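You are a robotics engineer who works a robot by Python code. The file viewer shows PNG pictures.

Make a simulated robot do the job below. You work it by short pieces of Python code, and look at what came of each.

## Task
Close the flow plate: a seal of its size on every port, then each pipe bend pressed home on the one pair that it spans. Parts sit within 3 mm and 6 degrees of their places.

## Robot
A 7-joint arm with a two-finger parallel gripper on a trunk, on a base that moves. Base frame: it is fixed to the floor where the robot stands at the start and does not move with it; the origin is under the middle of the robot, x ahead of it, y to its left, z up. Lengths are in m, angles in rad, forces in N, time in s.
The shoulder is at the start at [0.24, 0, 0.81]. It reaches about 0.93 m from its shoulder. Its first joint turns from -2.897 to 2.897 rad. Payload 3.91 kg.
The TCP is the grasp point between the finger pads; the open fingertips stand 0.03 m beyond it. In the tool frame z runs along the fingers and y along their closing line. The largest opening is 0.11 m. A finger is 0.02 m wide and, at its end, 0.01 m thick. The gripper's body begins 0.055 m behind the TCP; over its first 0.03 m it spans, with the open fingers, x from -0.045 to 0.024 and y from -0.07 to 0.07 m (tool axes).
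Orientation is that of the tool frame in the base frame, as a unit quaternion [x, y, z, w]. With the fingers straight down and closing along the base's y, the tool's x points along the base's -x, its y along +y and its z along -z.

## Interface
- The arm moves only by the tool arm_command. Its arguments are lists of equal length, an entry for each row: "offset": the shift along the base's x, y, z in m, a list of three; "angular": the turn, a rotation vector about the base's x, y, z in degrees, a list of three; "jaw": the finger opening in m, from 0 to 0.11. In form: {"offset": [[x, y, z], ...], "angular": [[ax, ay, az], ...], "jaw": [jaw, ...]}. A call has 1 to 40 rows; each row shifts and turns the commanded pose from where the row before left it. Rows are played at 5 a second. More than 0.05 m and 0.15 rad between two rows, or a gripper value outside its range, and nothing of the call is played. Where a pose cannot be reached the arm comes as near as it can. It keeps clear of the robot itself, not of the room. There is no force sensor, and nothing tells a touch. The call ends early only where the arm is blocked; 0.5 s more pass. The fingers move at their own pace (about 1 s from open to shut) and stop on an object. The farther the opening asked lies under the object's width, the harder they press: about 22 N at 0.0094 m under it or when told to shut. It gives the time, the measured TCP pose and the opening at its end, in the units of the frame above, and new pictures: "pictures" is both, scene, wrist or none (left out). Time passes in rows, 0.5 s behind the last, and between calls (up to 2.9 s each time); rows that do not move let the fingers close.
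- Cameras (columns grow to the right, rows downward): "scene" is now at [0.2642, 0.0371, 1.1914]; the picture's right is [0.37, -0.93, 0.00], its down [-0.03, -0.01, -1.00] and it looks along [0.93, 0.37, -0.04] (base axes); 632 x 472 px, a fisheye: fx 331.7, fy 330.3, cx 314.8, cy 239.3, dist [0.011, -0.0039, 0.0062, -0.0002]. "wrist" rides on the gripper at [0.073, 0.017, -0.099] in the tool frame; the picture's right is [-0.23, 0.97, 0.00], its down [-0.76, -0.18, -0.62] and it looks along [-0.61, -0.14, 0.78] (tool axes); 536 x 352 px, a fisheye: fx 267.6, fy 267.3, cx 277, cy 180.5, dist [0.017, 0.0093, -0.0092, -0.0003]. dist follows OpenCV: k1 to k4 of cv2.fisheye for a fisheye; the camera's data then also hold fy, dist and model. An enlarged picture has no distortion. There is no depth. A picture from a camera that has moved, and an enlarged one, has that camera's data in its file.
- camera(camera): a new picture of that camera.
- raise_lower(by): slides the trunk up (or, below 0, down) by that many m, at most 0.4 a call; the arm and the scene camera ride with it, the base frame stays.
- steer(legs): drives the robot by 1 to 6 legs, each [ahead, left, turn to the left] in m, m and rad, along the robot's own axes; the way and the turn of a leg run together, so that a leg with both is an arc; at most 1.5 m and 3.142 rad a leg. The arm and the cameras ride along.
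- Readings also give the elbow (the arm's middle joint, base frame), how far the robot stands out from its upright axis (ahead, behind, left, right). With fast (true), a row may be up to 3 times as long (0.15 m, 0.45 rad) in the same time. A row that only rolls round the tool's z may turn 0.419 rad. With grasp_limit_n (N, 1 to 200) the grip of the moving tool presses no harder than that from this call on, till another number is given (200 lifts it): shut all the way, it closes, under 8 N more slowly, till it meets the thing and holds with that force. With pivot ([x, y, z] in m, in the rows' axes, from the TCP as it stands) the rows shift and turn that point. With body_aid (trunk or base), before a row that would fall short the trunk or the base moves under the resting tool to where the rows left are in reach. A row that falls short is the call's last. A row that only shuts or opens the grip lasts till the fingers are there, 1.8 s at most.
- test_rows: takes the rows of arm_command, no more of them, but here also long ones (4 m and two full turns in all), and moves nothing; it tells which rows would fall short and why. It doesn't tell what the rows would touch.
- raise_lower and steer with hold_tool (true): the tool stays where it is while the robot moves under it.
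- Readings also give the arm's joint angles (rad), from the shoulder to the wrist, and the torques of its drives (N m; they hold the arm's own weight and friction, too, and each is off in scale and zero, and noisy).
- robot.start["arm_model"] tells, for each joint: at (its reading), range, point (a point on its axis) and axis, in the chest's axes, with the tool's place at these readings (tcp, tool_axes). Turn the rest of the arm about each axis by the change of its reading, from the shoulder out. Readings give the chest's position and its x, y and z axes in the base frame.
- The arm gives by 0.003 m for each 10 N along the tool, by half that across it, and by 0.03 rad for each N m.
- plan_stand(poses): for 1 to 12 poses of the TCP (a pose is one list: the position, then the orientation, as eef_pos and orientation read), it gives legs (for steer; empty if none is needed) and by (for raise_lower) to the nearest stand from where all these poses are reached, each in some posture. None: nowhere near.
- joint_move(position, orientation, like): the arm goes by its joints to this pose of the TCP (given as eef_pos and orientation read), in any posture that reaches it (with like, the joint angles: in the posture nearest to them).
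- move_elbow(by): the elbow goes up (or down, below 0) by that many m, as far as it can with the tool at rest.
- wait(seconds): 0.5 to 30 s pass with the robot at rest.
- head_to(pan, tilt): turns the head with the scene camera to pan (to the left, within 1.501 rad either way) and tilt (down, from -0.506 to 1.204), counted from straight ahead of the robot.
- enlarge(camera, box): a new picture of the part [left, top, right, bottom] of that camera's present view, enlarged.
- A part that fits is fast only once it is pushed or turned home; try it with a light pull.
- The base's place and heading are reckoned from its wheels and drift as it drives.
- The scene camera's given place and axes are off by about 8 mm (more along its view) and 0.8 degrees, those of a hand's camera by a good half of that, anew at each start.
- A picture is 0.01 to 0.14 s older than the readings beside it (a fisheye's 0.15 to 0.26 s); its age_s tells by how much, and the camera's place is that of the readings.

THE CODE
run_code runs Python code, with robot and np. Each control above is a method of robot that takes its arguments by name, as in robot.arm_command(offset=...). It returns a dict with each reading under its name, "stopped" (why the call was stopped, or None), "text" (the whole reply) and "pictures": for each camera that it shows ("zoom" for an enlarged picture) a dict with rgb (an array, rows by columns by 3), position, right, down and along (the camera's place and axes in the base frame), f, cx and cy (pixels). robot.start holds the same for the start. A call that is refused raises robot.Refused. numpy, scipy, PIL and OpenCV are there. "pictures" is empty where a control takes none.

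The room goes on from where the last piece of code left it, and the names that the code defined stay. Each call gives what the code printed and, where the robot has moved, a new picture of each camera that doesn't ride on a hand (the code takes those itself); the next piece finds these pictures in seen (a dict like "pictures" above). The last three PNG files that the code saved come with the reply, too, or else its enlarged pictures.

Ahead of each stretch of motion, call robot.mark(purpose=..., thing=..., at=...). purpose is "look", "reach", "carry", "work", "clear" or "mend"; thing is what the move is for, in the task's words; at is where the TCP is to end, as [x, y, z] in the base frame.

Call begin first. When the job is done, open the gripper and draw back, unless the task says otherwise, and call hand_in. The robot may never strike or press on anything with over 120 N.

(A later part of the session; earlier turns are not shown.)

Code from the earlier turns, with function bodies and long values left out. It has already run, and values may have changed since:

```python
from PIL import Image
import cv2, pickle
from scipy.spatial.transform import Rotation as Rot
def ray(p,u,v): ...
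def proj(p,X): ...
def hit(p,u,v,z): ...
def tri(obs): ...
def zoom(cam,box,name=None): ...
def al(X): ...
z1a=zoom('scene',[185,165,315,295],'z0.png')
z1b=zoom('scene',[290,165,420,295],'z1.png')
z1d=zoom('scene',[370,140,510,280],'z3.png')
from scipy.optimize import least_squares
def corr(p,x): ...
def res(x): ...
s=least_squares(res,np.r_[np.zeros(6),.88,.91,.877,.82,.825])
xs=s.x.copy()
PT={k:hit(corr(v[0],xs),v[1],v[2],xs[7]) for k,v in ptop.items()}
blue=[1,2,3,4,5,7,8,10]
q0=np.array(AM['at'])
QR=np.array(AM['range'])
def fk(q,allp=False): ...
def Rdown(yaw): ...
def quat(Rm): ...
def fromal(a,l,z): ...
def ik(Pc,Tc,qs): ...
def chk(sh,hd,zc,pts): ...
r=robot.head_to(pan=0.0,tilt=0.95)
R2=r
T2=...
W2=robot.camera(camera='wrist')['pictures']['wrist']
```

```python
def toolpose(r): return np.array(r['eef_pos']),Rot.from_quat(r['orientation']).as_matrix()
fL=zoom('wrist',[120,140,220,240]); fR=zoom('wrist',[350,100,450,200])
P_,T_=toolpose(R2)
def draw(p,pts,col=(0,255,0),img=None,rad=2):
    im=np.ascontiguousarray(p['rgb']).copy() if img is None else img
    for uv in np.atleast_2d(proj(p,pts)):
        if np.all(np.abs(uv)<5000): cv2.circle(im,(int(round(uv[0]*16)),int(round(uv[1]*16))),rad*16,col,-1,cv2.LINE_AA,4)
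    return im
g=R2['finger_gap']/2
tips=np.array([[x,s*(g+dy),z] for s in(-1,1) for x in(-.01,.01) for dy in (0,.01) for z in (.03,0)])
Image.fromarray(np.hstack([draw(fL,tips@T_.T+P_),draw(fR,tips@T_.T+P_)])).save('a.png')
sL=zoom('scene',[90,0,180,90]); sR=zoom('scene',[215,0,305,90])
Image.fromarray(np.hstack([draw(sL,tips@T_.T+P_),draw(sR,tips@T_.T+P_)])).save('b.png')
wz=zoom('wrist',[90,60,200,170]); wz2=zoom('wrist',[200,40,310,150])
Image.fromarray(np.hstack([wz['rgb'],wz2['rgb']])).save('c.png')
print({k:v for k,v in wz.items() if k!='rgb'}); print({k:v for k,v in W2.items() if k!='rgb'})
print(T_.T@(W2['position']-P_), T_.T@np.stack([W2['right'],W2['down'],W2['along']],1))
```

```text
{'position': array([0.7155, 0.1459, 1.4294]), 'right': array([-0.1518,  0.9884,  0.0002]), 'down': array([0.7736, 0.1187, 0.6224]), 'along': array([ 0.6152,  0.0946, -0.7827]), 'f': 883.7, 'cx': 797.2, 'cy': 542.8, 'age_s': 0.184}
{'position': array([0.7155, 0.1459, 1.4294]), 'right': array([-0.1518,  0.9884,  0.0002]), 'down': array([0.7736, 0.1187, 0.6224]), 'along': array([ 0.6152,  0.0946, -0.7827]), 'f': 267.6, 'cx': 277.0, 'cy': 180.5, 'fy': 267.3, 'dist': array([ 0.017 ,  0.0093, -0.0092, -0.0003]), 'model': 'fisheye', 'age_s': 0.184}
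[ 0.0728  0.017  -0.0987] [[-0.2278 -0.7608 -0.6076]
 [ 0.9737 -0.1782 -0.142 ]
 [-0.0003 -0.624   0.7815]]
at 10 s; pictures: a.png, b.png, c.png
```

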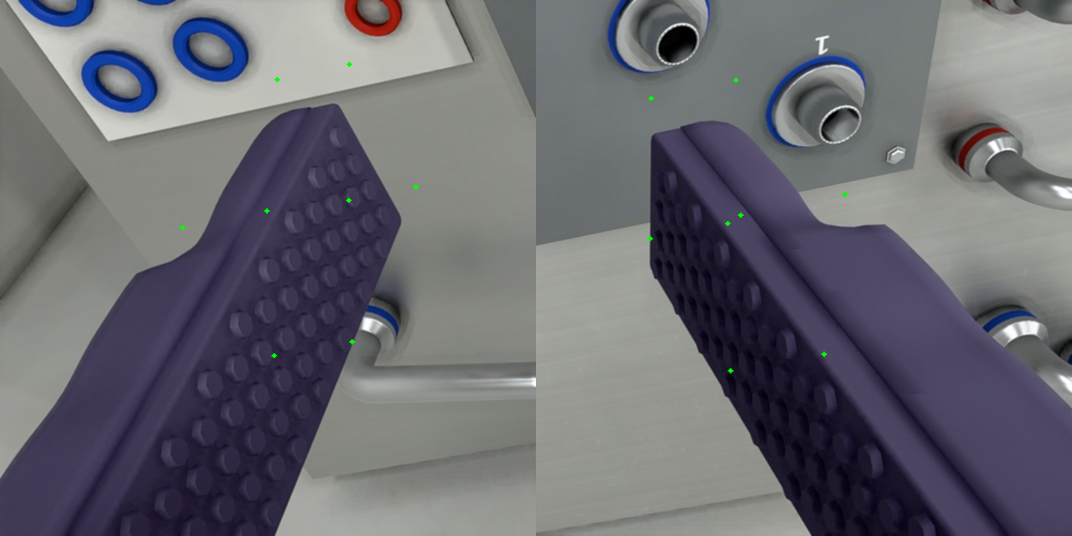

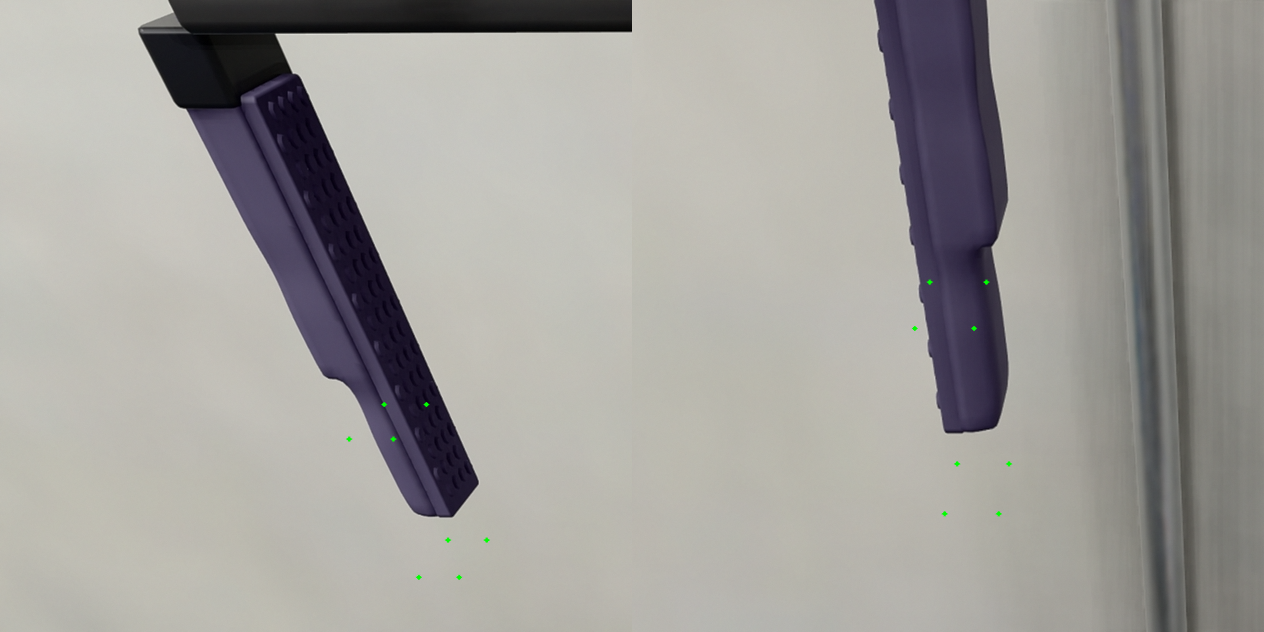

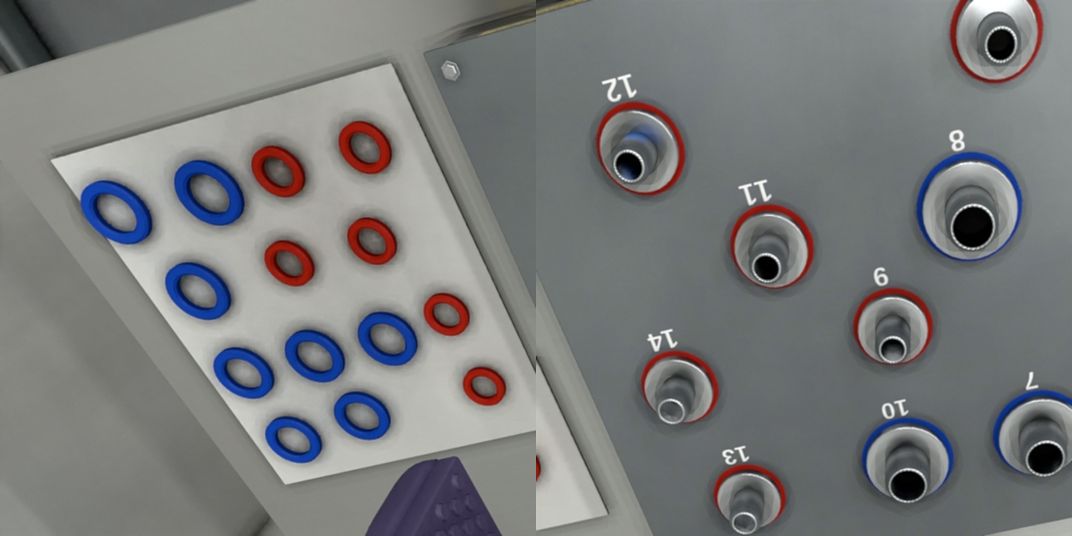

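```python
from scipy import ndimage as ndi
def camR(p):
    u,s,vt=np.linalg.svd(np.stack([p['right'],p['down'],p['along']],1)); return u@vt
def chroma(rgb,col):
    f=rgb.astype(np.float32)
    return f[...,2]-(f[...,0]+f[...,1])/2 if col=='b' else f[...,0]-(f[...,1]+f[...,2])/2
def sample(p,img,X):
    uv=proj(p,X.reshape(-1,3)); H,W=img.shape[:2]
    v=ndi.map_coordinates(img,[uv[:,1],uv[:,0]],order=1,mode='constant',cval=np.nan)
    return v.reshape(X.shape[:-1])
def rectify(p,c,half=0.05,res=0.0002,img=None):
    n=int(half/res); g=np.arange(-n,n+1)*res
    X=np.stack(np.broadcast_arrays(c[0]+g[None,:],c[1]-g[:,None],c[2]+0*g[None,:]),-1)
    if img is None: return np.stack([np.nan_to_num(sample(p,p['rgb'][...,k].astype(np.float32),X)) for k in range(3)],-1).astype(np.uint8)
    return sample(p,img,X)
ims=[]
for t,k in [(T2[2],12),(T2[1],8)]:
    ims.append(rectify(corr(t,xs),np.r_[PT[k][:2],0.863]))
sA=hit(corr(T2[4],xs),191,324,.812); sB=hit(corr(T2[4],xs),312,309,.812)
ims2=[rectify(corr(T2[4],xs),sA),rectify(corr(T2[4],xs),sB)]
Image.fromarray(np.vstack([np.hstack(ims),np.hstack(ims2)])).save('a.png')
```

```text
at 10 s; pictures: a.png
```

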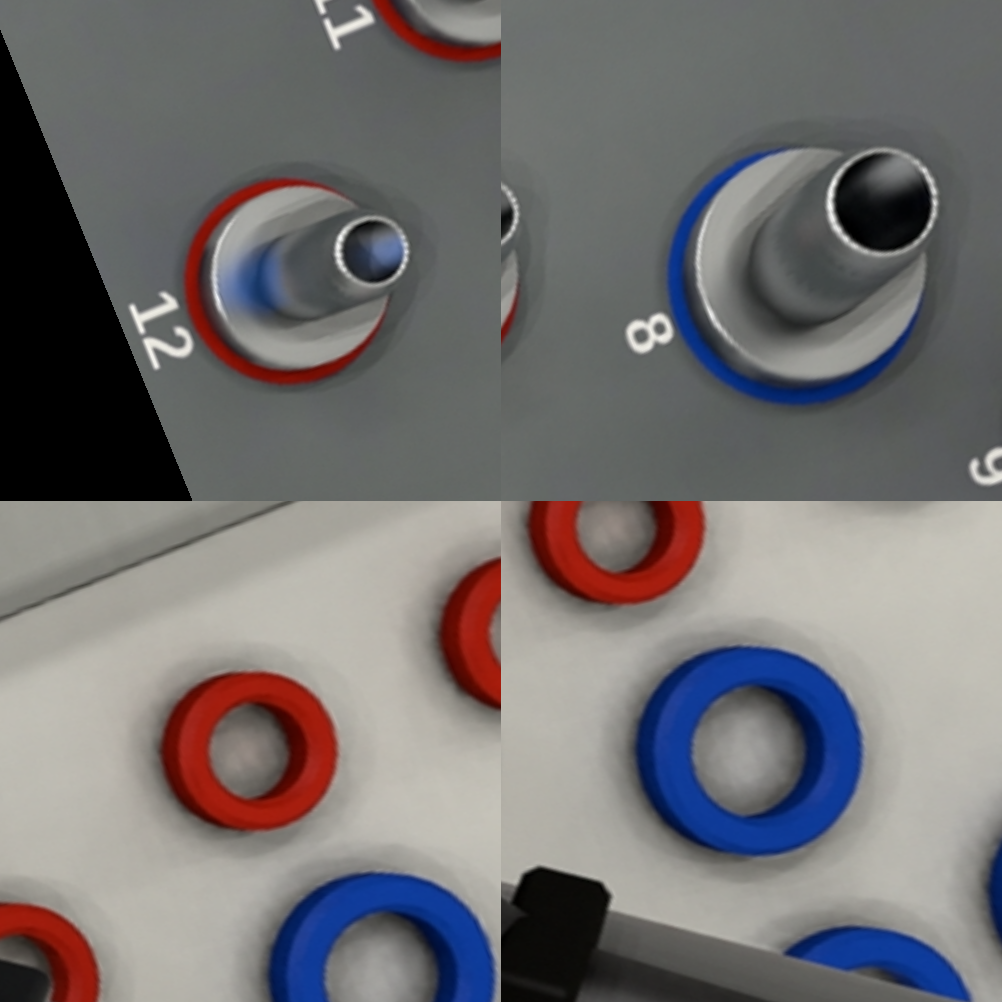

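```python
from scipy.signal import fftconvolve
G=dict(zp=0.863,zm=0.809,th=0.005,Rp={'r':.0205,'b':.0255},Ro={'r':.0155,'b':.0205},Ri={'r':.0100,'b':.0135},hs=0.032)
def find_ring(p,c,col,kind,search=0.012,mask=None):
    """p: corrected camera; c: guess on the ring's plane. returns centre, outer pts, inner pts (3D, on that plane)"""
    ch=chroma(p['rgb'],col); res=0.0003
    Ro=G['Rp'][col] if kind=='port' else G['Ro'][col]; Ri=Ro-0.003 if kind=='port' else G['Ri'][col]
    m=np.nan_to_num(rectify(p,c,Ro+search+0.004,res,ch)); m=np.clip(m-15,0,60)
    n=int((Ro+0.003)/res); g=np.arange(-n,n+1)*res; rr=np.hypot(g[None],g[:,None])
    K=((rr<Ro)&(rr>Ri))*1.0; K/=K.sum(); K2=((rr>Ro+.0005)&(rr<Ro+.003))*1.0; K-=0.5*K2/K2.sum()
    sc=fftconvolve(m,K,'valid'); i,j=np.unravel_index(sc.argmax(),sc.shape); n2=(sc.shape[0]-1)/2
    if sc.max()<8: return None
    cc=np.array([c[0]+(j-n2)*res,c[1]-(i-n2)*res,c[2]])
    view=cc-p['position']; tanv=np.hypot(*view[:2])/abs(view[2]); vd=view[:2]/np.hypot(*view[:2])
    ext=0.0 if kind=='port' else tanv*G['th']/2
    ang=np.arange(60)*2*np.pi/60; U=np.stack([np.cos(ang),np.sin(ang),0*ang],1)
    rs=np.arange(Ri-0.006-ext,Ro+0.005+ext,0.00005)
    prof=sample(p,ch,cc+U[:,None,:]*rs[None,:,None])
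    lum=sample(p,p['rgb'].astype(np.float32).mean(-1),cc+U[:,None,:]*rs[None,:,None])
    outer=[];inner=[]
    for a in range(60):
        f=prof[a]; e=ext*abs(U[a,:2]@vd)
        if np.isnan(f).any(): continue
        if kind=='port' and U[a,:2]@vd>max(0.05,1-1.1*tanv): continue
        for sgn,R_,lst in ((1,Ro+e,outer),(-1,Ri-e,inner)):
            if kind=='port' and sgn<0: continue
            d=(rs-R_)*sgn
            bg=np.median(f[(d>0.002)&(d<0.0035)])
            if bg>22: continue
            if kind=='seal' and np.median(lum[a][(d>0.002)&(d<0.0035)])<70: continue
            w=np.where((d>-0.0022)&(d<0.002))[0]; w=w[::sgn]
            pk=f[w].max()
            if pk<40: continue
            k=np.where(f[w]>(pk+bg)/2*0.8)[0][-1]
            r0=rs[w[k]]; d0=(rs-r0)*sgn
            pk=f[(d0>-0.0010)&(d0<0)].max(); lv=(pk+bg)/2
            k=np.where(f[w]>lv)[0][-1]
            if k>=len(w)-1: continue
            r_=rs[w[k]]+(rs[w[k+1]]-rs[w[k]])*(f[w[k]]-lv)/(f[w[k]]-f[w[k+1]])
            lst.append(cc+U[a]*r_)
    return cc,np.array(outer).reshape(-1,3),np.array(inner).reshape(-1,3)
def todirs(p,X):
    d=(X-p['position'])@camR(p); return d/np.linalg.norm(d,axis=1)[:,None]
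# objects
OBJ={}
for k in PT: OBJ['p%d'%k]=dict(kind='port',col='b' if k in blue else 'r',xy=PT[k][:2]+np.array([.007,-.005]))
sp={'r1':(166,357),'r2':(191,407),'r3':(251,460),'r4':(335,453),'r5':(242,517),'r6':(329,511),'b1':(292,348),'b2':(365,338),'b3':(252,397),'b4':(327,392),'b5':(402,387),'b6':(431,444),'b7':(400,505),'b8':(496,502)}
for k,uv in sp.items(): OBJ[k]=dict(kind='seal',col=k[0],xy=hit(corr(z1d,xs),*uv,.8115)[:2])
print(sA-np.r_[OBJ['r2']['xy'],.812],sB-np.r_[OBJ['b3']['xy'],.812])
for k in sp: OBJ[k]['xy']=OBJ[k]['xy']+(sA[:2]-hit(corr(z1d,xs),*sp['r2'],.8115)[:2])
def objc(o): return np.r_[o['xy'],G['zp'] if o['kind']=='port' else G['zm']+G['th']/2]
xw=np.zeros(6)
FULL={'scene':(632,472),'wrist':(536,352)}
def boxfor(full,pts,cam,minsz=None):
    uv=proj(full,pts); lo=uv.min(0); hi=uv.max(0); W,H=FULL[cam]
    sz=max((hi-lo).max(),minsz or W/6); c=(lo+hi)/2; sz=min(sz,H)
    l=np.clip(c[0]-sz/2,0,W-sz); t=np.clip(c[1]-sz/2,0,H-sz)
    return [l,t,l+sz,t+sz]
def circ(c,R,n=24):
    a=np.arange(n)*2*np.pi/n; return np.asarray(c)+R*np.stack([np.cos(a),np.sin(a),0*a],1)
VIEWS=[]
def take(cam,names,r,search=0.006,stand=1,add=True,minpts=15):
    full=robot.camera(camera=cam)['pictures'][cam]; x=xs if cam=='scene' else xw
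    fc=corr(full,x); W,H=FULL[cam]
    v=dict(cam=cam,pos=np.array(full['position']),R=camR(full),stand=stand,obs={},tiles={},full=full,r={k:r[k] for k in r if k not in('pictures','text')})
    for n in names:
        o=OBJ[n]; c=objc(o); uv=proj(fc,c)
        if not(8<uv[0]<W-8 and 8<uv[1]<H-8) or (c-fc['position'])@fc['along']<0.03: continue
        t=zoom(cam,boxfor(fc,circ(c,0.03+search),cam)); v['tiles'][n]=t
        addobs(v,n,t,x,search,minpts)
    if add: VIEWS.append(v)
    return v
def addobs(v,n,t,x,search,minpts=15,c=None):
    o=OBJ[n]; tc=corr(t,x)
    f=find_ring(tc,objc(o) if c is None else c,o['col'],o['kind'],search)
    if f is None or len(f[1])<minpts: return
    v['obs'][n]=(todirs(tc,f[1]),todirs(tc,f[2]) if len(f[2]) else np.zeros((0,3))); v['tiles'][n]=t
def sheet(v,name,names=None,sz=200,cols=6):
    ims=[]
    for n in (names or v['obs']):
        t=v['tiles'][n]; im=np.ascontiguousarray(t['rgb']).copy()
        uv=None
        if n in v['obs']:
            d=np.vstack(v['obs'][n]); X=t['position']+d@camR(t).T; im=draw(t,X,img=im,rad=1); uv=proj(t,X)
            c=(uv.min(0)+uv.max(0))/2; s_=(uv.max(0)-uv.min(0)).max()*1.5
            M=np.array([[sz/s_,0,sz/2-c[0]*sz/s_],[0,sz/s_,sz/2-c[1]*sz/s_]]); im=cv2.warpAffine(im,M,(sz,sz))
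        else: im=cv2.resize(im,(sz,sz))
        cv2.putText(im,n,(3,14),0,.5,(255,255,0),1); ims.append(im)
    while len(ims)%cols: ims.append(np.zeros((sz,sz,3),np.uint8))
    Image.fromarray(np.vstack([np.hstack(ims[i:i+cols]) for i in range(0,len(ims),cols)])).save(name)
ports=['p%d'%k for k in range(1,15)]; seals=list(sp)
v=take('scene',ports+['r1','r2','b1','b3'],R2,search=.014); sheet(v,'a.png')
v=take('wrist',ports+seals,R2,search=.02); sheet(v,'b.png')
```

```text
[ 0.0032 -0.009   0.    ] [ 0.0036 -0.0096  0.    ]
at 10 s; pictures: a.png, b.png
```

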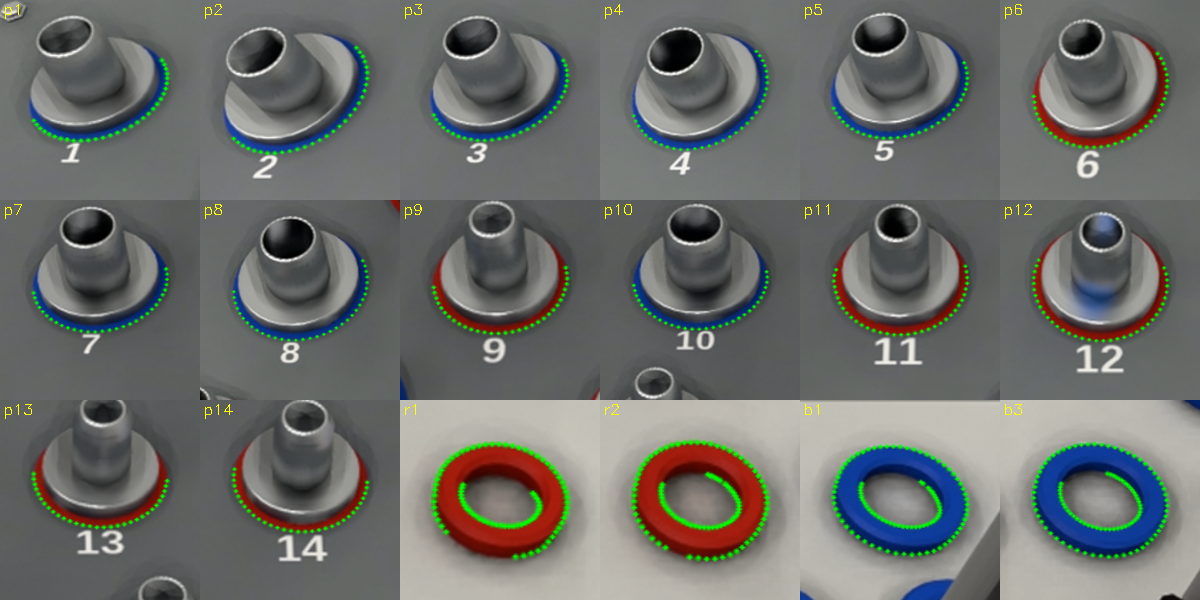

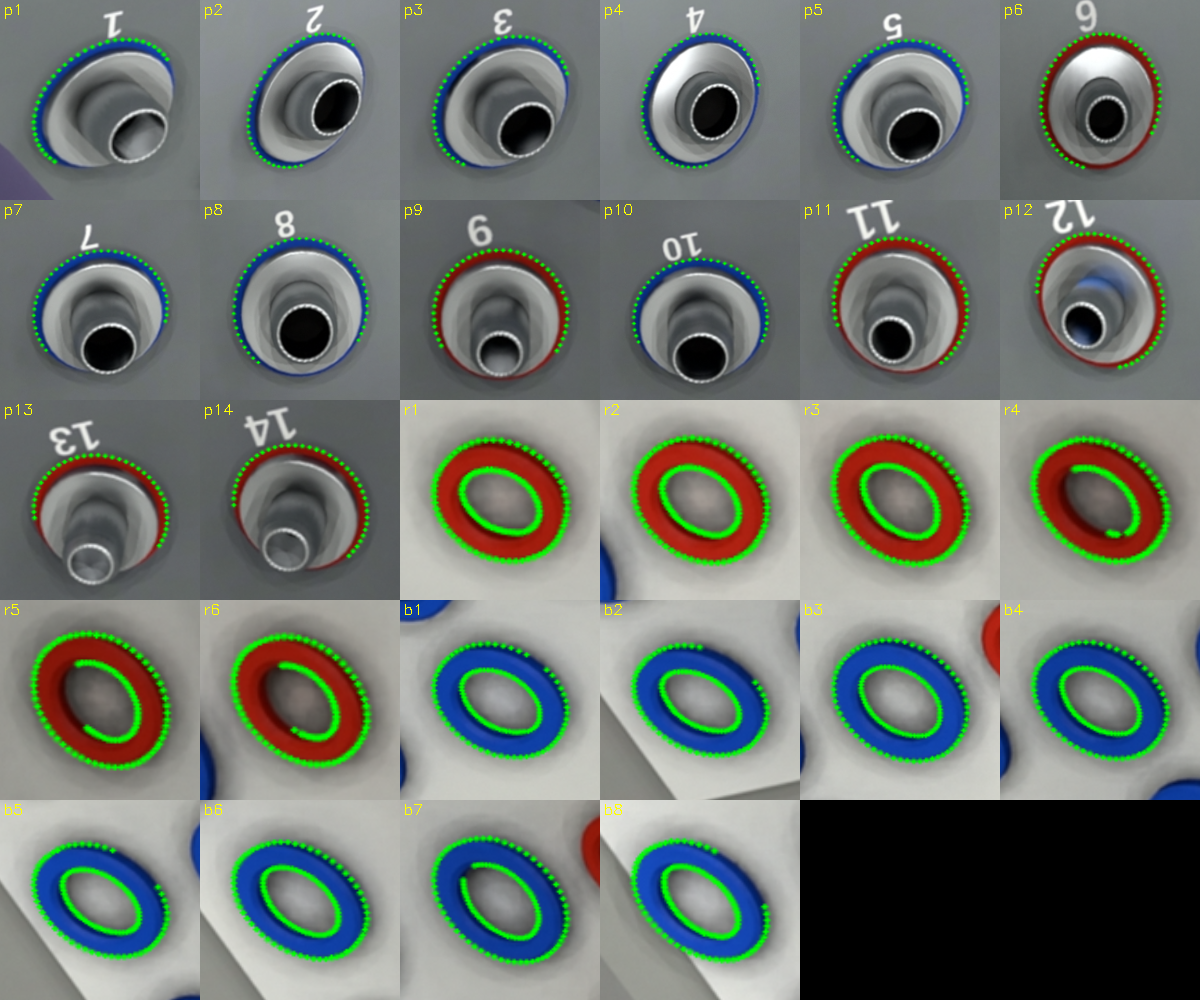

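```python
from scipy.sparse import lil_matrix
def oldview(tiles,names,stand):
    v=dict(cam='scene',pos=np.array(tiles[0]['position']),R=camR(tiles[0]),stand=stand,obs={},tiles={})
    for n in names:
        for t in tiles:
            uv=proj(corr(t,xs),objc(OBJ[n])-np.array([.004,-.008,0]))
            if np.all((uv>45)&(uv<590)) and n not in v['obs']:
                addobs(v,n,t,xs,.012,c=objc(OBJ[n])-np.array([.004,-.008,0]))
    return v
v=oldview([z1a,z1b,z1d],ports+seals,0); VIEWS.append(v); print(list(v['obs']))
STAND={0:np.zeros(3),1:np.zeros(3)}; REF=1
PIV=np.array([0.9,0.15,0.])
SIGV={'wrist':(0.0004,0.0015),'scene':(0.0004,0.0015)}
EXTRA=[]
def viewpose(v,xc,dv,st):
    Rm=v['R']; pos=v['pos']+Rm@xc[:3]+dv[:3]
    Rv=Rot.from_rotvec(dv[3:]).as_matrix()
    if v['cam']=='wrist':
        tp=np.array(v['r']['eef_pos']); pos=tp+dv[:3]+Rv@(pos-dv[:3]-tp)
    R2=Rv@Rm@Rot.from_rotvec(xc[3:]).as_matrix()
    Rs=Rot.from_rotvec([0,0,st[2]]).as_matrix()
    return PIV+Rs@(pos-PIV)+np.r_[st[:2],0],Rs@R2
def ringres(pos,Rm,ob,o,xy,g):
    out=[]
    for d,which in zip(ob,(0,1)):
        if not len(d): continue
        w=d@Rm.T; sl=w[:,:2]/w[:,2:]
        dist=np.linalg.norm(np.r_[xy,g['zp']]-pos); sig=0.00008+0.00035*dist
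        if o['kind']=='port':
            e=np.linalg.norm(pos[:2]+sl*(g['zp']-pos[2])-xy,axis=1)-g['Rp'][o['col']]
        else:
            z0=g['zm']+(0.0005 if which==0 else 0); z1=g['zm']+g['th']-(0.0005 if which==0 else 0)
            a=pos[:2]+sl*(z0-pos[2])-xy; b=pos[:2]+sl*(z1-pos[2])-xy
            if which==0:
                ab=b-a; t=np.clip(-(a*ab).sum(1)/(ab*ab).sum(1),0,1)
                e=np.linalg.norm(a+ab*t[:,None],axis=1)-g['Ro'][o['col']]
            else: e=np.maximum(np.linalg.norm(a,axis=1),np.linalg.norm(b,axis=1))-g['Ri'][o['col']]
        out.append(e/sig*0.4)
    return np.concatenate(out)
def BA(verbose=True,views=None):
    global xs,xw
    views=views or VIEWS
    names=list(OBJ); oi={n:21+2*i for i,n in enumerate(names)}; b=21+2*len(names)
    si={s:b+3*i for i,s in enumerate(STAND)}; b+=3*len(STAND); vi=[b+6*i for i in range(len(views))]
    x0=np.r_[xs,xw,G['zp'],G['zm'],G['th'],[G[k][c] for k in('Rp','Ro','Ri') for c in 'rb'],np.concatenate([OBJ[n]['xy'] for n in names]),np.concatenate(list(STAND.values())),np.concatenate([v.get('dv',np.zeros(6)) for v in views])]
    def gg(x): return dict(zp=x[12],zm=x[13],th=x[14],Rp=dict(r=x[15],b=x[16]),Ro=dict(r=x[17],b=x[18]),Ri=dict(r=x[19],b=x[20]))
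    blocks=[]
    for i,v in enumerate(views):
        ci=0 if v['cam']=='scene' else 6
        idx=list(range(ci,ci+6))+list(range(12,21))+list(range(vi[i],vi[i]+6))+list(range(si[v['stand']],si[v['stand']]+3))
        def fv(x,v=v,i=i,ci=ci,only=None):
            pos,Rm=viewpose(v,x[ci:ci+6],x[vi[i]:vi[i]+6],x[si[v['stand']]:si[v['stand']]+3]); g=gg(x)
            return np.concatenate([ringres(pos,Rm,ob,OBJ[n],x[oi[n]:oi[n]+2],g) for n,ob in v['obs'].items()])
        own=np.concatenate([np.full(len(ob[0])+len(ob[1]),oi[n]) for n,ob in v['obs'].items()])
        blocks.append((fv,idx,own))
    pw=np.zeros(len(x0)); pm=np.zeros(len(x0))
    pw[:3]=1/.006; pw[3:6]=1/.01; pw[6:9]=1/.004; pw[9:12]=1/.006
    for n in names: pw[oi[n]:oi[n]+2]=1/.5; pm[oi[n]:oi[n]+2]=OBJ[n]['xy']
    for s_ in STAND: pw[si[s_]:si[s_]+3]=1e6 if s_==REF else [1/.02,1/.02,1/.03]
    for i,v in enumerate(views): sg=v.get('sig',SIGV[v['cam']]); pw[vi[i]:vi[i]+3]=1/sg[0]; pw[vi[i]+3:vi[i]+6]=1/sg[1]
    x=x0.copy(); N=len(x)
    for it in range(8):
        H=np.diag(pw**2); gr=pw**2*(x-pm); rms=[]
        for fv,idx,own in blocks:
            r0=fv(x); J=np.zeros((len(r0),N))
            for j in idx:
                y=x.copy(); y[j]+=1e-6; J[:,j]=(fv(y)-r0)/1e-6
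            for k in (0,1):
                y=x.copy(); y[np.unique(own)+k]+=1e-6; J[np.arange(len(r0)),own+k]=(fv(y)-r0)/1e-6
            sc=max(0.6,3*np.median(np.abs(r0))); w=1/(1+(r0/sc)**2); rms.append(np.median(np.abs(r0))/0.4*1.48)
            u=np.where(np.abs(J).sum(0)>0)[0]; Ju=J[:,u]
            H[np.ix_(u,u)]+=Ju.T@(Ju*w[:,None]); gr[u]+=Ju.T@(w*r0)
        for fe in EXTRA:
            r0=fe(x[:6],x[6:12]); J=np.zeros((len(r0),12))
            for j in range(12):
                y=x.copy(); y[j]+=1e-6; J[:,j]=(fe(y[:6],y[6:12])-r0)/1e-6
            H[:12,:12]+=J.T@J; gr[:12]+=J.T@r0
        dx=-np.linalg.solve(H,gr); x+=dx
        if np.abs(dx).max()<2e-5: break
    xs=x[:6].copy(); xw=x[6:12].copy(); G.update(gg(x)); C=np.linalg.inv(H); sd=np.sqrt(np.diag(C))
    for n in names: OBJ[n]['xy']=x[oi[n]:oi[n]+2].copy(); OBJ[n]['sd']=sd[oi[n]:oi[n]+2]
    for s_ in STAND: STAND[s_]=x[si[s_]:si[s_]+3].copy()
    for i,v in enumerate(views): v['dv']=x[vi[i]:vi[i]+6].copy()
    if verbose:
        print('it',it,'rms',np.round(rms,1)); print('xs',xs*1000,'\n  sd',sd[:6]*1000); print('xw',xw*1000,'\n  sd',sd[6:12]*1000)
        print('G',x[12:21]*1000,'sd',sd[12:15]*1000); print('stands',STAND)
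        for v in views[-6:]: print(v['cam'],np.round(v['dv']*1000,1))
BA()
for n in OBJ: print(n,OBJ[n]['xy'],OBJ[n]['sd']*1000)
```

```text
['p1', 'p2', 'p3', 'p4', 'p5', 'p6', 'p7', 'p8', 'p9', 'p10', 'p11', 'p12', 'p13', 'p14', 'r1', 'r2', 'r3', 'r4', 'r5', 'r6', 'b1', 'b2', 'b3', 'b4', 'b5', 'b6', 'b7', 'b8']
Traceback (most recent call last):
  File "code17", line 89, in <module>
    BA()
    ~~^^
  File "code17", line 79, in BA
    dx=-np.linalg.solve(H,gr); x+=dx
        ~~~~~~~~~~~~~~~^^^^^^
numpy.linalg.LinAlgError: Singular matrix
at 10 s; pictures: none, as the robot has not moved
```

```python
xs=xs[:6].copy()
BA()
for n in OBJ: print(n,OBJ[n]['xy'],OBJ[n]['sd']*1000)
```

```text
it 7 rms [9773.7 7829.2 6883.7]
xs [  511.3211 -1438.2879  -326.1055  -123.1905  -605.738  -1761.1095] 
  sd [4.3095 3.9704 5.1382 1.2112 2.1411 2.647 ]
xw [ 141.5736 -806.1013   13.6828   51.3146  712.0393 -355.1597] 
  sd [3.5782 3.4966 3.77   1.6471 2.0986 2.7738]
G [ 7166.5519  8541.889    535.1738 20605.2133  8272.4574 35023.8115 22734.7724 35619.7234 22952.5009] sd [21.384  31.7684  2.01  ]
stands {0: array([ 3.6754,  1.7425, -0.3114]), 1: array([-0., -0.,  0.])}
scene [  5.   -1.1  11.8 -15.1 146.4  31.2]
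wrist [ -6.4   0.4  -5.1  47.6 -73.    8.3]
scene [   1.3    1.    -6.7   -1.9 -154.8    4.9]
p1 [-6.2701  4.9719] [30.1478 21.9766]
p2 [-12.0259  11.9976] [36.2189 27.797 ]
p3 [-6.201   2.2924] [26.8661 22.325 ]
p4 [-12.3059   1.4224] [29.6757 26.9543]
p5 [-4.1319  0.137 ] [23.5868 21.4177]
p6 [-0.2997  7.012 ] [28.4008 19.98  ]
p7 [-1.9769 -1.7594] [19.4314 21.1948]
p8 [-7.4738 -4.4203] [22.6175 26.6269]
p9 [-0.2002  1.512 ] [18.6799 13.5621]
p10 [-0.8011 -2.6209] [15.1076 23.4995]
p11 [-1.3775  1.049 ] [21.1713 16.6943]
p12 [ 6.5166 -4.0342] [38.8718 30.08  ]
p13 [2.9499 1.2618] [3.9188 6.7533]
p14 [ 0.1548 -1.8009] [12.616  10.7596]
r1 [2.7612 0.9605] [27.0647 25.0387]
r2 [2.6475 1.8677] [30.447  25.4826]
r3 [1.6383 3.8617] [37.9241 26.8789]
r4 [0.6389 2.7756] [37.3439 25.1993]
r5 [0.898  5.5577] [45.2849 32.7943]
r6 [0.1426 2.1819] [44.1409 37.2439]
b1 [ 1.9001 -0.0579] [29.2349 22.5385]
b2 [ 1.8339 -3.5637] [24.5623 18.0374]
b3 [1.7761 1.0066] [29.172  21.9198]
b4 [0.7189 0.5173] [30.817  21.9196]
b5 [-1.4174  0.7184] [30.703  22.8002]
b6 [-0.5457  6.0868] [34.7544 27.3517]
b7 [-0.4049  5.2754] [35.5799 28.6451]
b8 [0.8284 0.6356] [33.6558 34.6055]
at 10 s; pictures: none, as the robot has not moved
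```

```python
xs=s.x[:6].copy(); xw=np.zeros(6)
G.update(dict(zp=0.863,zm=0.809,th=0.005,Rp={'r':.0205,'b':.0255},Ro={'r':.0155,'b':.0205},Ri={'r':.0100,'b':.0135}))
STAND={0:np.zeros(3),1:np.zeros(3)}
for v in VIEWS: v['dv']=np.zeros(6)
def circfit(P):
    Am=np.c_[2*P,np.ones(len(P))]; so=np.linalg.lstsq(Am,(P**2).sum(1),rcond=None)[0]
    return so[:2],np.sqrt(so[2]+so[:2]@so[:2])
def obscentre(pos,Rm,ob,o,g):
    z=g['zp'] if o['kind']=='port' else g['zm']+g['th']/2
    w=ob[0]@Rm.T; return circfit(pos[:2]+w[:,:2]/w[:,2:]*(z-pos[2]))[0]
def coarse(x,ret=False):
    g=dict(G); g['zp'],g['zm']=x[12],x[13]; cs={}
    for v in VIEWS:
        pos,Rm=viewpose(v,x[:6] if v['cam']=='scene' else x[6:12],np.zeros(6),x[14:17] if v['stand']==0 else np.zeros(3))
        for n,ob in v['obs'].items(): cs.setdefault(n,[]).append(obscentre(pos,Rm,ob,OBJ[n],g))
    if ret: return cs
    return np.r_[np.concatenate([(np.array(c)-np.mean(c,0)).ravel() for c in cs.values()])/.0004,x[:3]/.006,x[3:6]/.01,x[6:9]/.004,x[9:12]/.006,x[14:17]/.02]
sc=least_squares(coarse,np.r_[xs,xw,.863,.809,0,0,0]); print(sc.x,np.std(sc.fun))
xs=sc.x[:6].copy(); xw=sc.x[6:12].copy(); G['zp'],G['zm']=sc.x[12:14]; STAND[0]=sc.x[14:17].copy()
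for n,c in coarse(sc.x,True).items(): OBJ[n]['xy']=np.mean(c,0)
BA()
for n in OBJ: print(n,OBJ[n]['xy'],OBJ[n]['sd']*1000)
```

```text
[ 0.0016  0.0062 -0.0003 -0.0107 -0.0068 -0.004   0.0005  0.0004 -0.002   0.0058  0.0032  0.0037  0.8716  0.8184  0.0054 -0.0075 -0.0108] 0.4465912364639578
it 4 rms [0.4 0.3 0.5]
xs [  0.7435   3.9865   1.0456 -11.0683  -6.2676  -2.0058] 
  sd [3.8316 3.0699 3.2734 1.5003 3.4487 3.6865]
xw [ 0.2866  0.6905 -1.4185  4.0906  3.054   5.3831] 
  sd [3.5526 3.5429 3.4379 2.294  3.2116 3.8103]
G [875.2883 820.2079   5.781   20.2149  25.2487  15.442   20.3584  10.0408  13.4644] sd [10.8618 11.8458  0.1781]
stands {0: array([ 0.0076, -0.0074, -0.0109]), 1: array([-0.,  0.,  0.])}
scene [ 0.   0.   0.1  0.1 -0.1  0.2]
wrist [-0.   0.   0.   0.3  0.3 -0.1]
scene [ 0.  -0.  -0.1 -0.1  0.4 -0.1]
p1 [0.8916 0.4903] [6.5469 8.6748]
p2 [0.7104 0.4138] [3.9668 7.2982]
p3 [0.8646 0.3914] [6.004 7.028]
p4 [0.7638 0.2838] [4.4122 5.3198]
p5 [0.9009 0.3073] [6.5115 5.7692]
p6 [0.7936 0.1999] [4.7652 4.2589]
p7 [0.9793 0.2612] [7.8115 5.2217]
p8 [0.8686 0.2017] [5.9263 4.3481]
p9 [0.932  0.1739] [6.9762 4.1412]
p10 [1.0054 0.1924] [8.2476 4.4422]
p11 [0.9009 0.1097] [6.4424 3.6273]
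p12 [0.8654 0.0463] [5.8593 3.465 ]
p13 [1.0413 0.1075] [8.8847 3.8692]
p14 [0.981 0.067] [7.822  3.6415]
r1 [ 1.0717 -0.0392] [9.5135 4.2575]
r2 [ 1.0163 -0.0623] [8.5285 4.3561]
r3 [ 0.9694 -0.1077] [7.7243 4.7752]
r4 [ 0.9939 -0.1669] [8.1948 5.5903]
r5 [ 0.9074 -0.1034] [6.6582 4.639 ]
r6 [ 0.931  -0.1618] [7.1012 5.4354]
b1 [ 1.1124 -0.1353] [10.3042  5.3652]
b2 [ 1.1431 -0.1926] [10.9085  6.2041]
b3 [ 1.0423 -0.1069] [9.0185 4.887 ]
b4 [ 1.0646 -0.1624] [9.4538 5.6388]
b5 [ 1.0872 -0.218 ] [9.9038 6.4804]
b6 [ 1.0244 -0.2352] [8.7897 6.6468]
b7 [ 0.9519 -0.2099] [7.5003 6.1636]
b8 [ 0.9747 -0.2749] [7.958  7.2113]
at 10 s; pictures: none, as the robot has not moved
```

```python
HD=0.381
def clear(n,yaw,left):
    c=OBJ[n]['xy']; gp=2*G['Ro'][OBJ[n]['col']]+0.009
    ex=np.array([np.cos(yaw),np.sin(yaw)]); ey=np.array([-np.sin(yaw),np.cos(yaw)]); m=1
    for k in left:
        if k==n: continue
        d=OBJ[k]['xy']-c; x=abs(d@ex); y=abs(d@ey)
        dx=max(x-.01,0); dy=max(gp/2-y,y-gp/2-.011,0)
        m=min(m,np.hypot(dx,dy)-G['Ro'][OBJ[k]['col']])
    return m
yw=np.radians([-60,-45,-30,-15,0,15,30,45])
left=list(seals)
for n in ['r1','r2','r3','r5','r4','r6','b1','b3','b4','b7','b2','b5','b6','b8']:
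    print(n,np.round([1000*clear(n,HD+y,left) for y in yw],1)); left.remove(n)
def yawof(T): return np.arctan2(-T[1,0],-T[0,0])
CUR=dict(r=R2,P=np.array(R2['eef_pos']),T=toolpose(R2)[1],jaw=0.11)
def bez(C,t):
    C=[np.asarray(c,float) for c in C]
    while len(C)>1: C=[a*(1-t)+b*t for a,b in zip(C[:-1],C[1:])]
    return C[0]
def mkrows(ctrl,Tend=None,jaw=None,vmax=0.045,acc=0.015,rot=(0,1),jawspan=(0,1),P0=None,T0=None,j0=None,wmax=0.13):
    P0=CUR['P'] if P0 is None else P0; T0=CUR['T'] if T0 is None else T0; j0=CUR['jaw'] if j0 is None else j0
    Tend=T0 if Tend is None else Tend; jaw=j0 if jaw is None else jaw
    if callable(ctrl): pts=ctrl(P0)
    else: pts=np.array([bez([P0]+list(ctrl),t) for t in np.linspace(0,1,400)])
    sl=np.r_[0,np.cumsum(np.linalg.norm(np.diff(pts,axis=0),axis=1))]; Ltot=sl[-1]
    rv=Rot.from_matrix(Tend@T0.T).as_rotvec()
    if 'longway' in CUR and CUR.pop('longway'): rv=rv*(1-2*np.pi/np.linalg.norm(rv))
    sm=lambda u:(lambda w:w*w*(3-2*w)*0.5+0.5*w)(np.clip(u,0,1))
    for n in range(1,60):
        k=np.arange(n); vv=np.minimum(np.minimum((k+.6)*acc,(n-k-.5)*acc),vmax)
        if vv.sum()<Ltot: continue
        u=np.r_[0,np.cumsum(vv)/vv.sum()]; fr=sm((u-rot[0])/(rot[1]-rot[0]))
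        if np.diff(fr).max()*np.linalg.norm(rv)<=wmax: break
    Q=np.stack([np.interp(u*Ltot,sl,pts[:,i]) for i in range(3)],1) if Ltot>1e-9 else np.tile(P0,(n+1,1))
    return dict(offset=np.diff(Q,axis=0).tolist(),angular=np.degrees(np.diff(fr)[:,None]*rv).tolist(),jaw=[float(jaw if u[i+1]>=jawspan[0] else j0) for i in range(n)])
def cat(*rs): return {k:sum([r[k] for r in rs],[]) for k in('offset','angular','jaw')}
def still(jaw,n=1): return dict(offset=[[0,0,0]]*n,angular=[[0,0,0]]*n,jaw=[float(jaw)]*n)
def play(rows,quiet=False,**kw):
    r=robot.arm_command(**rows,**kw)
    CUR['P']=CUR['P']+np.sum(rows['offset'],0)
    for a in rows['angular']: CUR['T']=Rot.from_rotvec(np.radians(a)).as_matrix()@CUR['T']
    CUR['jaw']=rows['jaw'][-1]; CUR['r']=r; P,T=toolpose(r)
    if r['stopped']: print('STOPPED',r['stopped'],r['text'])
    if not quiet: print('t',r['time'],'n',len(rows['jaw']),'P',P,'err mm',np.round((P-CUR['P'])*1000,1),'rot',np.round(Rot.from_matrix(T@CUR['T'].T).as_rotvec()*1000,1),'gap',r['finger_gap'],'q',r['joint angles'],'chest z',r['chest position'][2])
    return r
c=OBJ['r1']['xy']
rows=mkrows([[c[0]-.04,c[1]+.04,1.2],[c[0]-.03,c[1]+.02,1.06]],Rdown(HD-0.35),0.075)
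print(len(rows['jaw'])); print(robot.test_rows(**rows)['text'])
```

```text
r1 [13.4 18.6 20.9 22.2 27.  33.  26.9 19.3]
r2 [17.6 11.1  3.7 -0.9 -0.3 -0.  -1.1  2.9]
r3 [19.8 18.6 17.7 16.2 17.7 16.2 16.8 14.2]
r5 [29.2 21.7 16.5 15.1 16.6 15.1 16.4 21.6]
r4 [ 8.4  7.3 10.6 17.1 23.4 22.1 17.5 15.2]
r6 [15.8  8.2  1.9 -0.4  1.1 -0.2  0.9  6.6]
b1 [-1.9  4.1 12.6  7.8  8.4  8.   8.3 13.4]
b3 [21.5 12.7  5.2  2.3  3.7  2.3  5.2 12.6]
b4 [21.8 12.9  5.4  2.4  3.8  2.4  5.2 12.6]
b7 [27.8 19.1 13.  11.5 12.6 11.4 14.7 20.4]
b2 [ 5.7 12.4 21.3 28.5 35.5 31.  24.2 15.5]
b5 [12.8 20.9 29.4 36.2 37.1 30.3 22.1 13.7]
b6 [ 6.1  8.1 14.8 23.7 31.  37.9 32.6 25.7]
b8 [1000 1000 1000 1000 1000 1000 1000 1000]
13
every row is in reach
at 10 s; pictures: scene
```

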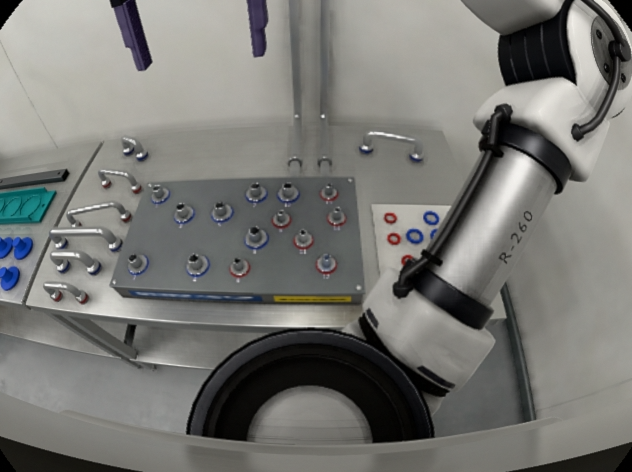

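```python
FING={0.1102:(fL,fR,R2)}
c=OBJ['r2']['xy']
robot.mark(purpose='reach',thing='red seal',at=[c[0],c[1],0.852])
rows=mkrows([[c[0]-.06,c[1]+.06,1.2],[c[0]-.025,c[1]+.025,1.07]],Rdown(HD-0.40),0.075)
r=play(rows); r=robot.wait(seconds=0.5); CUR['r']=r; print(r['eef_pos'],r['orientation'],r['finger_gap'])
v=take('wrist',ports+seals,r,search=.012); sheet(v,'a.png',sz=150,cols=8)
Image.fromarray(v['full']['rgb']).resize((1072,704)).save('b.png')
```

```text
t 12.8 n 12 P [ 0.9911 -0.0368  1.0696] err mm [-0.2  0.5 -0.4] rot [ 0.  4. -1.] gap 0.075 q [1.337, 1.791, -1.363, 1.944, 1.857, -1.681, 1.047] chest z 1.141
[0.9908, -0.0367, 1.07] [0.01, 1.0, 0.0, -0.002] 0.075
at 13 s; pictures: scene, a.png, b.png
```

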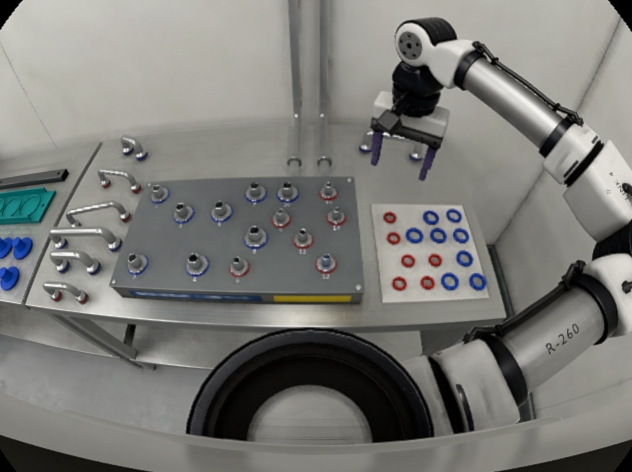

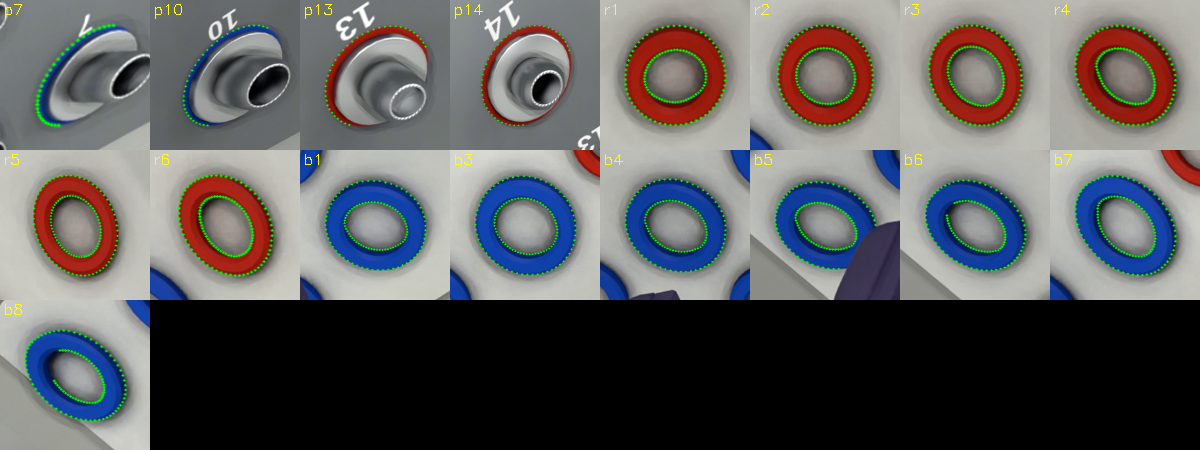

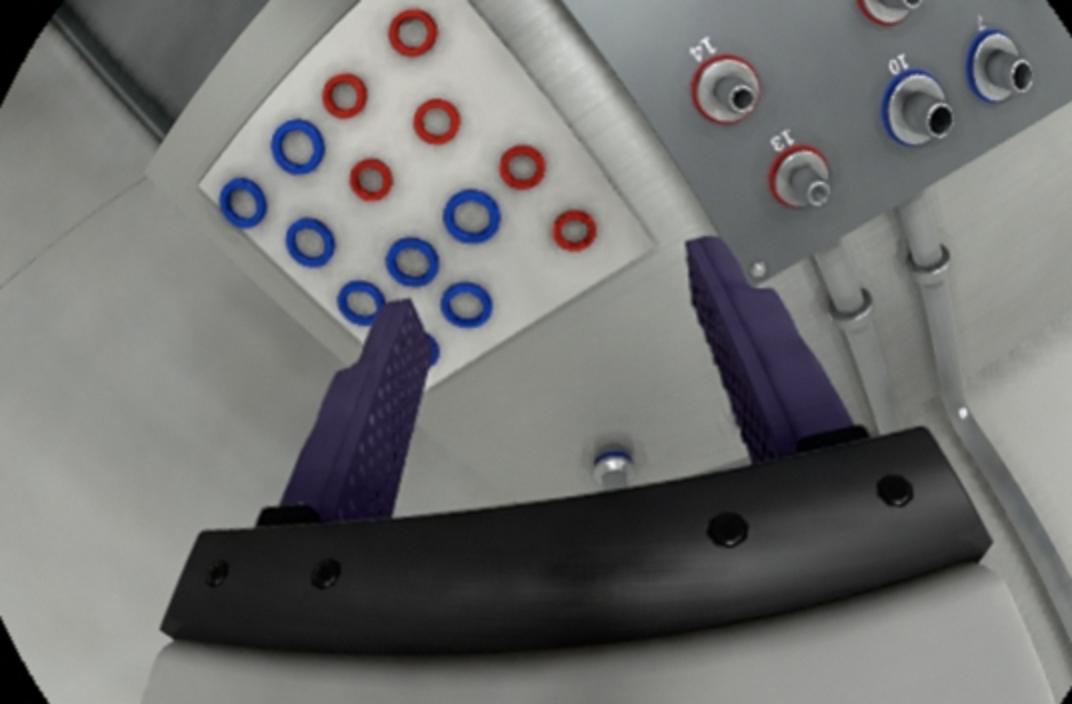

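```python
v=take('scene',ports+seals,r,search=.006)
sc=least_squares(coarse,np.r_[xs,xw,G['zp'],G['zm'],STAND[0]]); print(sc.x,np.std(sc.fun))
xs=sc.x[:6].copy(); xw=sc.x[6:12].copy(); G['zp'],G['zm']=sc.x[12:14]; STAND[0]=sc.x[14:17].copy()
for n,c in coarse(sc.x,True).items(): OBJ[n]['xy']=np.mean(c,0)
for v in VIEWS: v['dv']=np.zeros(6)
BA()
print(OBJ['r2'])
fL2=zoom('wrist',[160,135,250,225]); fR2=zoom('wrist',[315,105,405,195]); FING[0.075]=(fL2,fR2,r)
Image.fromarray(np.hstack([fL2['rgb'],fR2['rgb']])).save('a.png')
sF2=zoom('scene',[355,105,460,210],'b.png'); R3=r
```

```text
[ 0.0041  0.0071 -0.0014 -0.0106 -0.0043 -0.0028  0.0001  0.0018 -0.0004  0.0034  0.0024  0.0039  0.863   0.808   0.0019 -0.0049 -0.0099] 0.7854987270637699
it 3 rms [0.4 0.4 0.6 0.5 0.4]
xs [  4.5768   7.2916  -1.5633 -11.5878  -4.3289   0.6123] 
  sd [1.8621 2.4157 2.8229 1.0915 2.4805 2.965 ]
xw [-1.34    0.4453 -0.6702  2.9386  1.3764  7.0545] 
  sd [2.2403 2.7049 2.8777 1.4377 2.4335 3.015 ]
G [863.2022 806.1139   5.7383  20.6263  25.7616  15.8205  20.875   10.217   13.7311] sd [3.4622 3.4976 0.0909]
stands {0: array([ 0.0016, -0.0053, -0.0104]), 1: array([-0.,  0.,  0.])}
scene [ 0.   0.1 -0.1  0.   0.   0.8]
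wrist [ 0.2 -0.2  0.1  1.2  0.4  0.1]
scene [ 0.  -0.   0.3  0.3 -0.5 -0. ]
wrist [-0.1  0.2 -0.1 -0.8  0.2 -0.4]
scene [-0.1 -0.1 -0.2 -0.3  0.7 -0.7]
{'kind': 'seal', 'col': 'r', 'xy': array([ 1.0241, -0.069 ]), 'sd': array([0.0021, 0.0026])}
at 13 s; pictures: a.png, b.png
```

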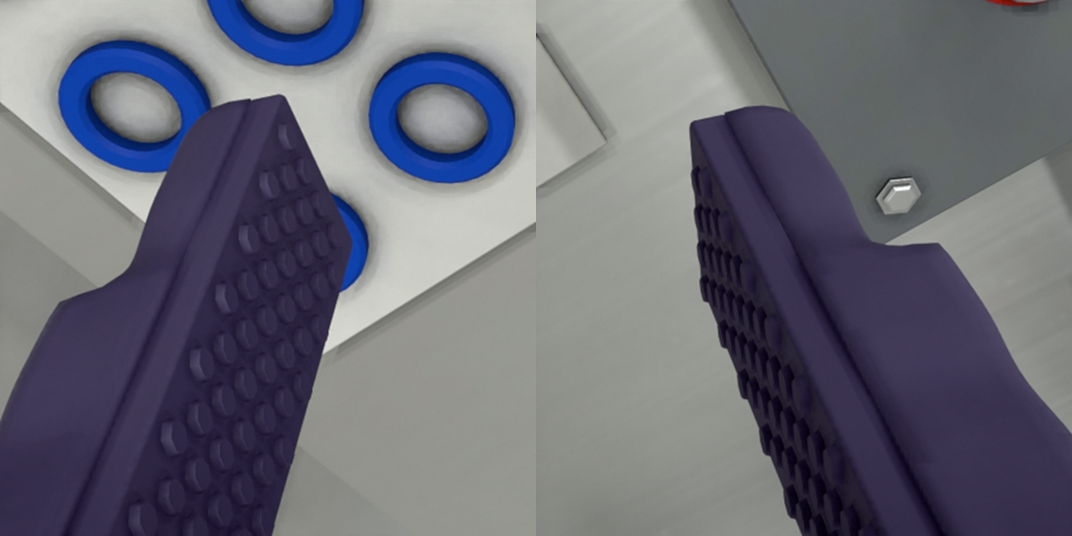

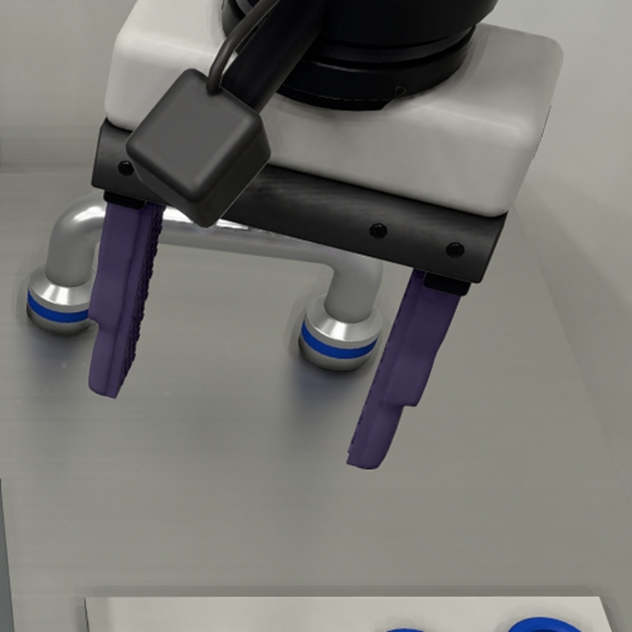

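```python
c=OBJ['r2']['xy']
robot.mark(purpose='reach',thing='red seal',at=[c[0],c[1],0.838])
rows=mkrows([[c[0],c[1],0.96],[c[0],c[1],0.885]],Rdown(HD-0.87),0.041)
r=play(rows); R4=r
v=take('wrist',ports+seals,r,search=.006); sheet(v,'c.png',sz=200,cols=6)
print(list(v['obs']))
fL3=zoom('wrist',[195,125,285,215]); fR3=zoom('wrist',[280,110,370,200]); FING[0.041]=(fL3,fR3,r)
Image.fromarray(np.hstack([fL3['rgb'],fR3['rgb']])).save('a.png')
Image.fromarray(v['full']['rgb']).resize((1072,704)).save('b.png')
BA()
```

```text
t 15.3 n 8 P [ 1.0246 -0.0707  0.8829] err mm [ 0.5 -1.7 -2.1] rot [-1.5  2.4 -1.9] gap 0.0409 q [1.342, 1.571, -1.705, 1.89, 1.529, -1.447, 1.421] chest z 1.1402
Traceback (most recent call last):
  File "code23", line 6, in <module>
    v=take('wrist',ports+seals,r,search=.006); sheet(v,'c.png',sz=200,cols=6)
  File "code16", line 70, in take
    addobs(v,n,t,x,search,minpts)
    ~~~~~~^^^^^^^^^^^^^^^^^^^^^^^
  File "code16", line 75, in addobs
    f=find_ring(tc,objc(o) if c is None else c,o['col'],o['kind'],search)
  File "code16", line 37, in find_ring
    k=np.where(f[w]>lv)[0][-1]
      ~~~~~~~~~~~~~~~~~~~~^^^^
IndexError: index -1 is out of bounds for axis 0 with size 0
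at 15 s; pictures: scene, 147_zoom.png, 148_zoom.png, 149_zoom.png
```

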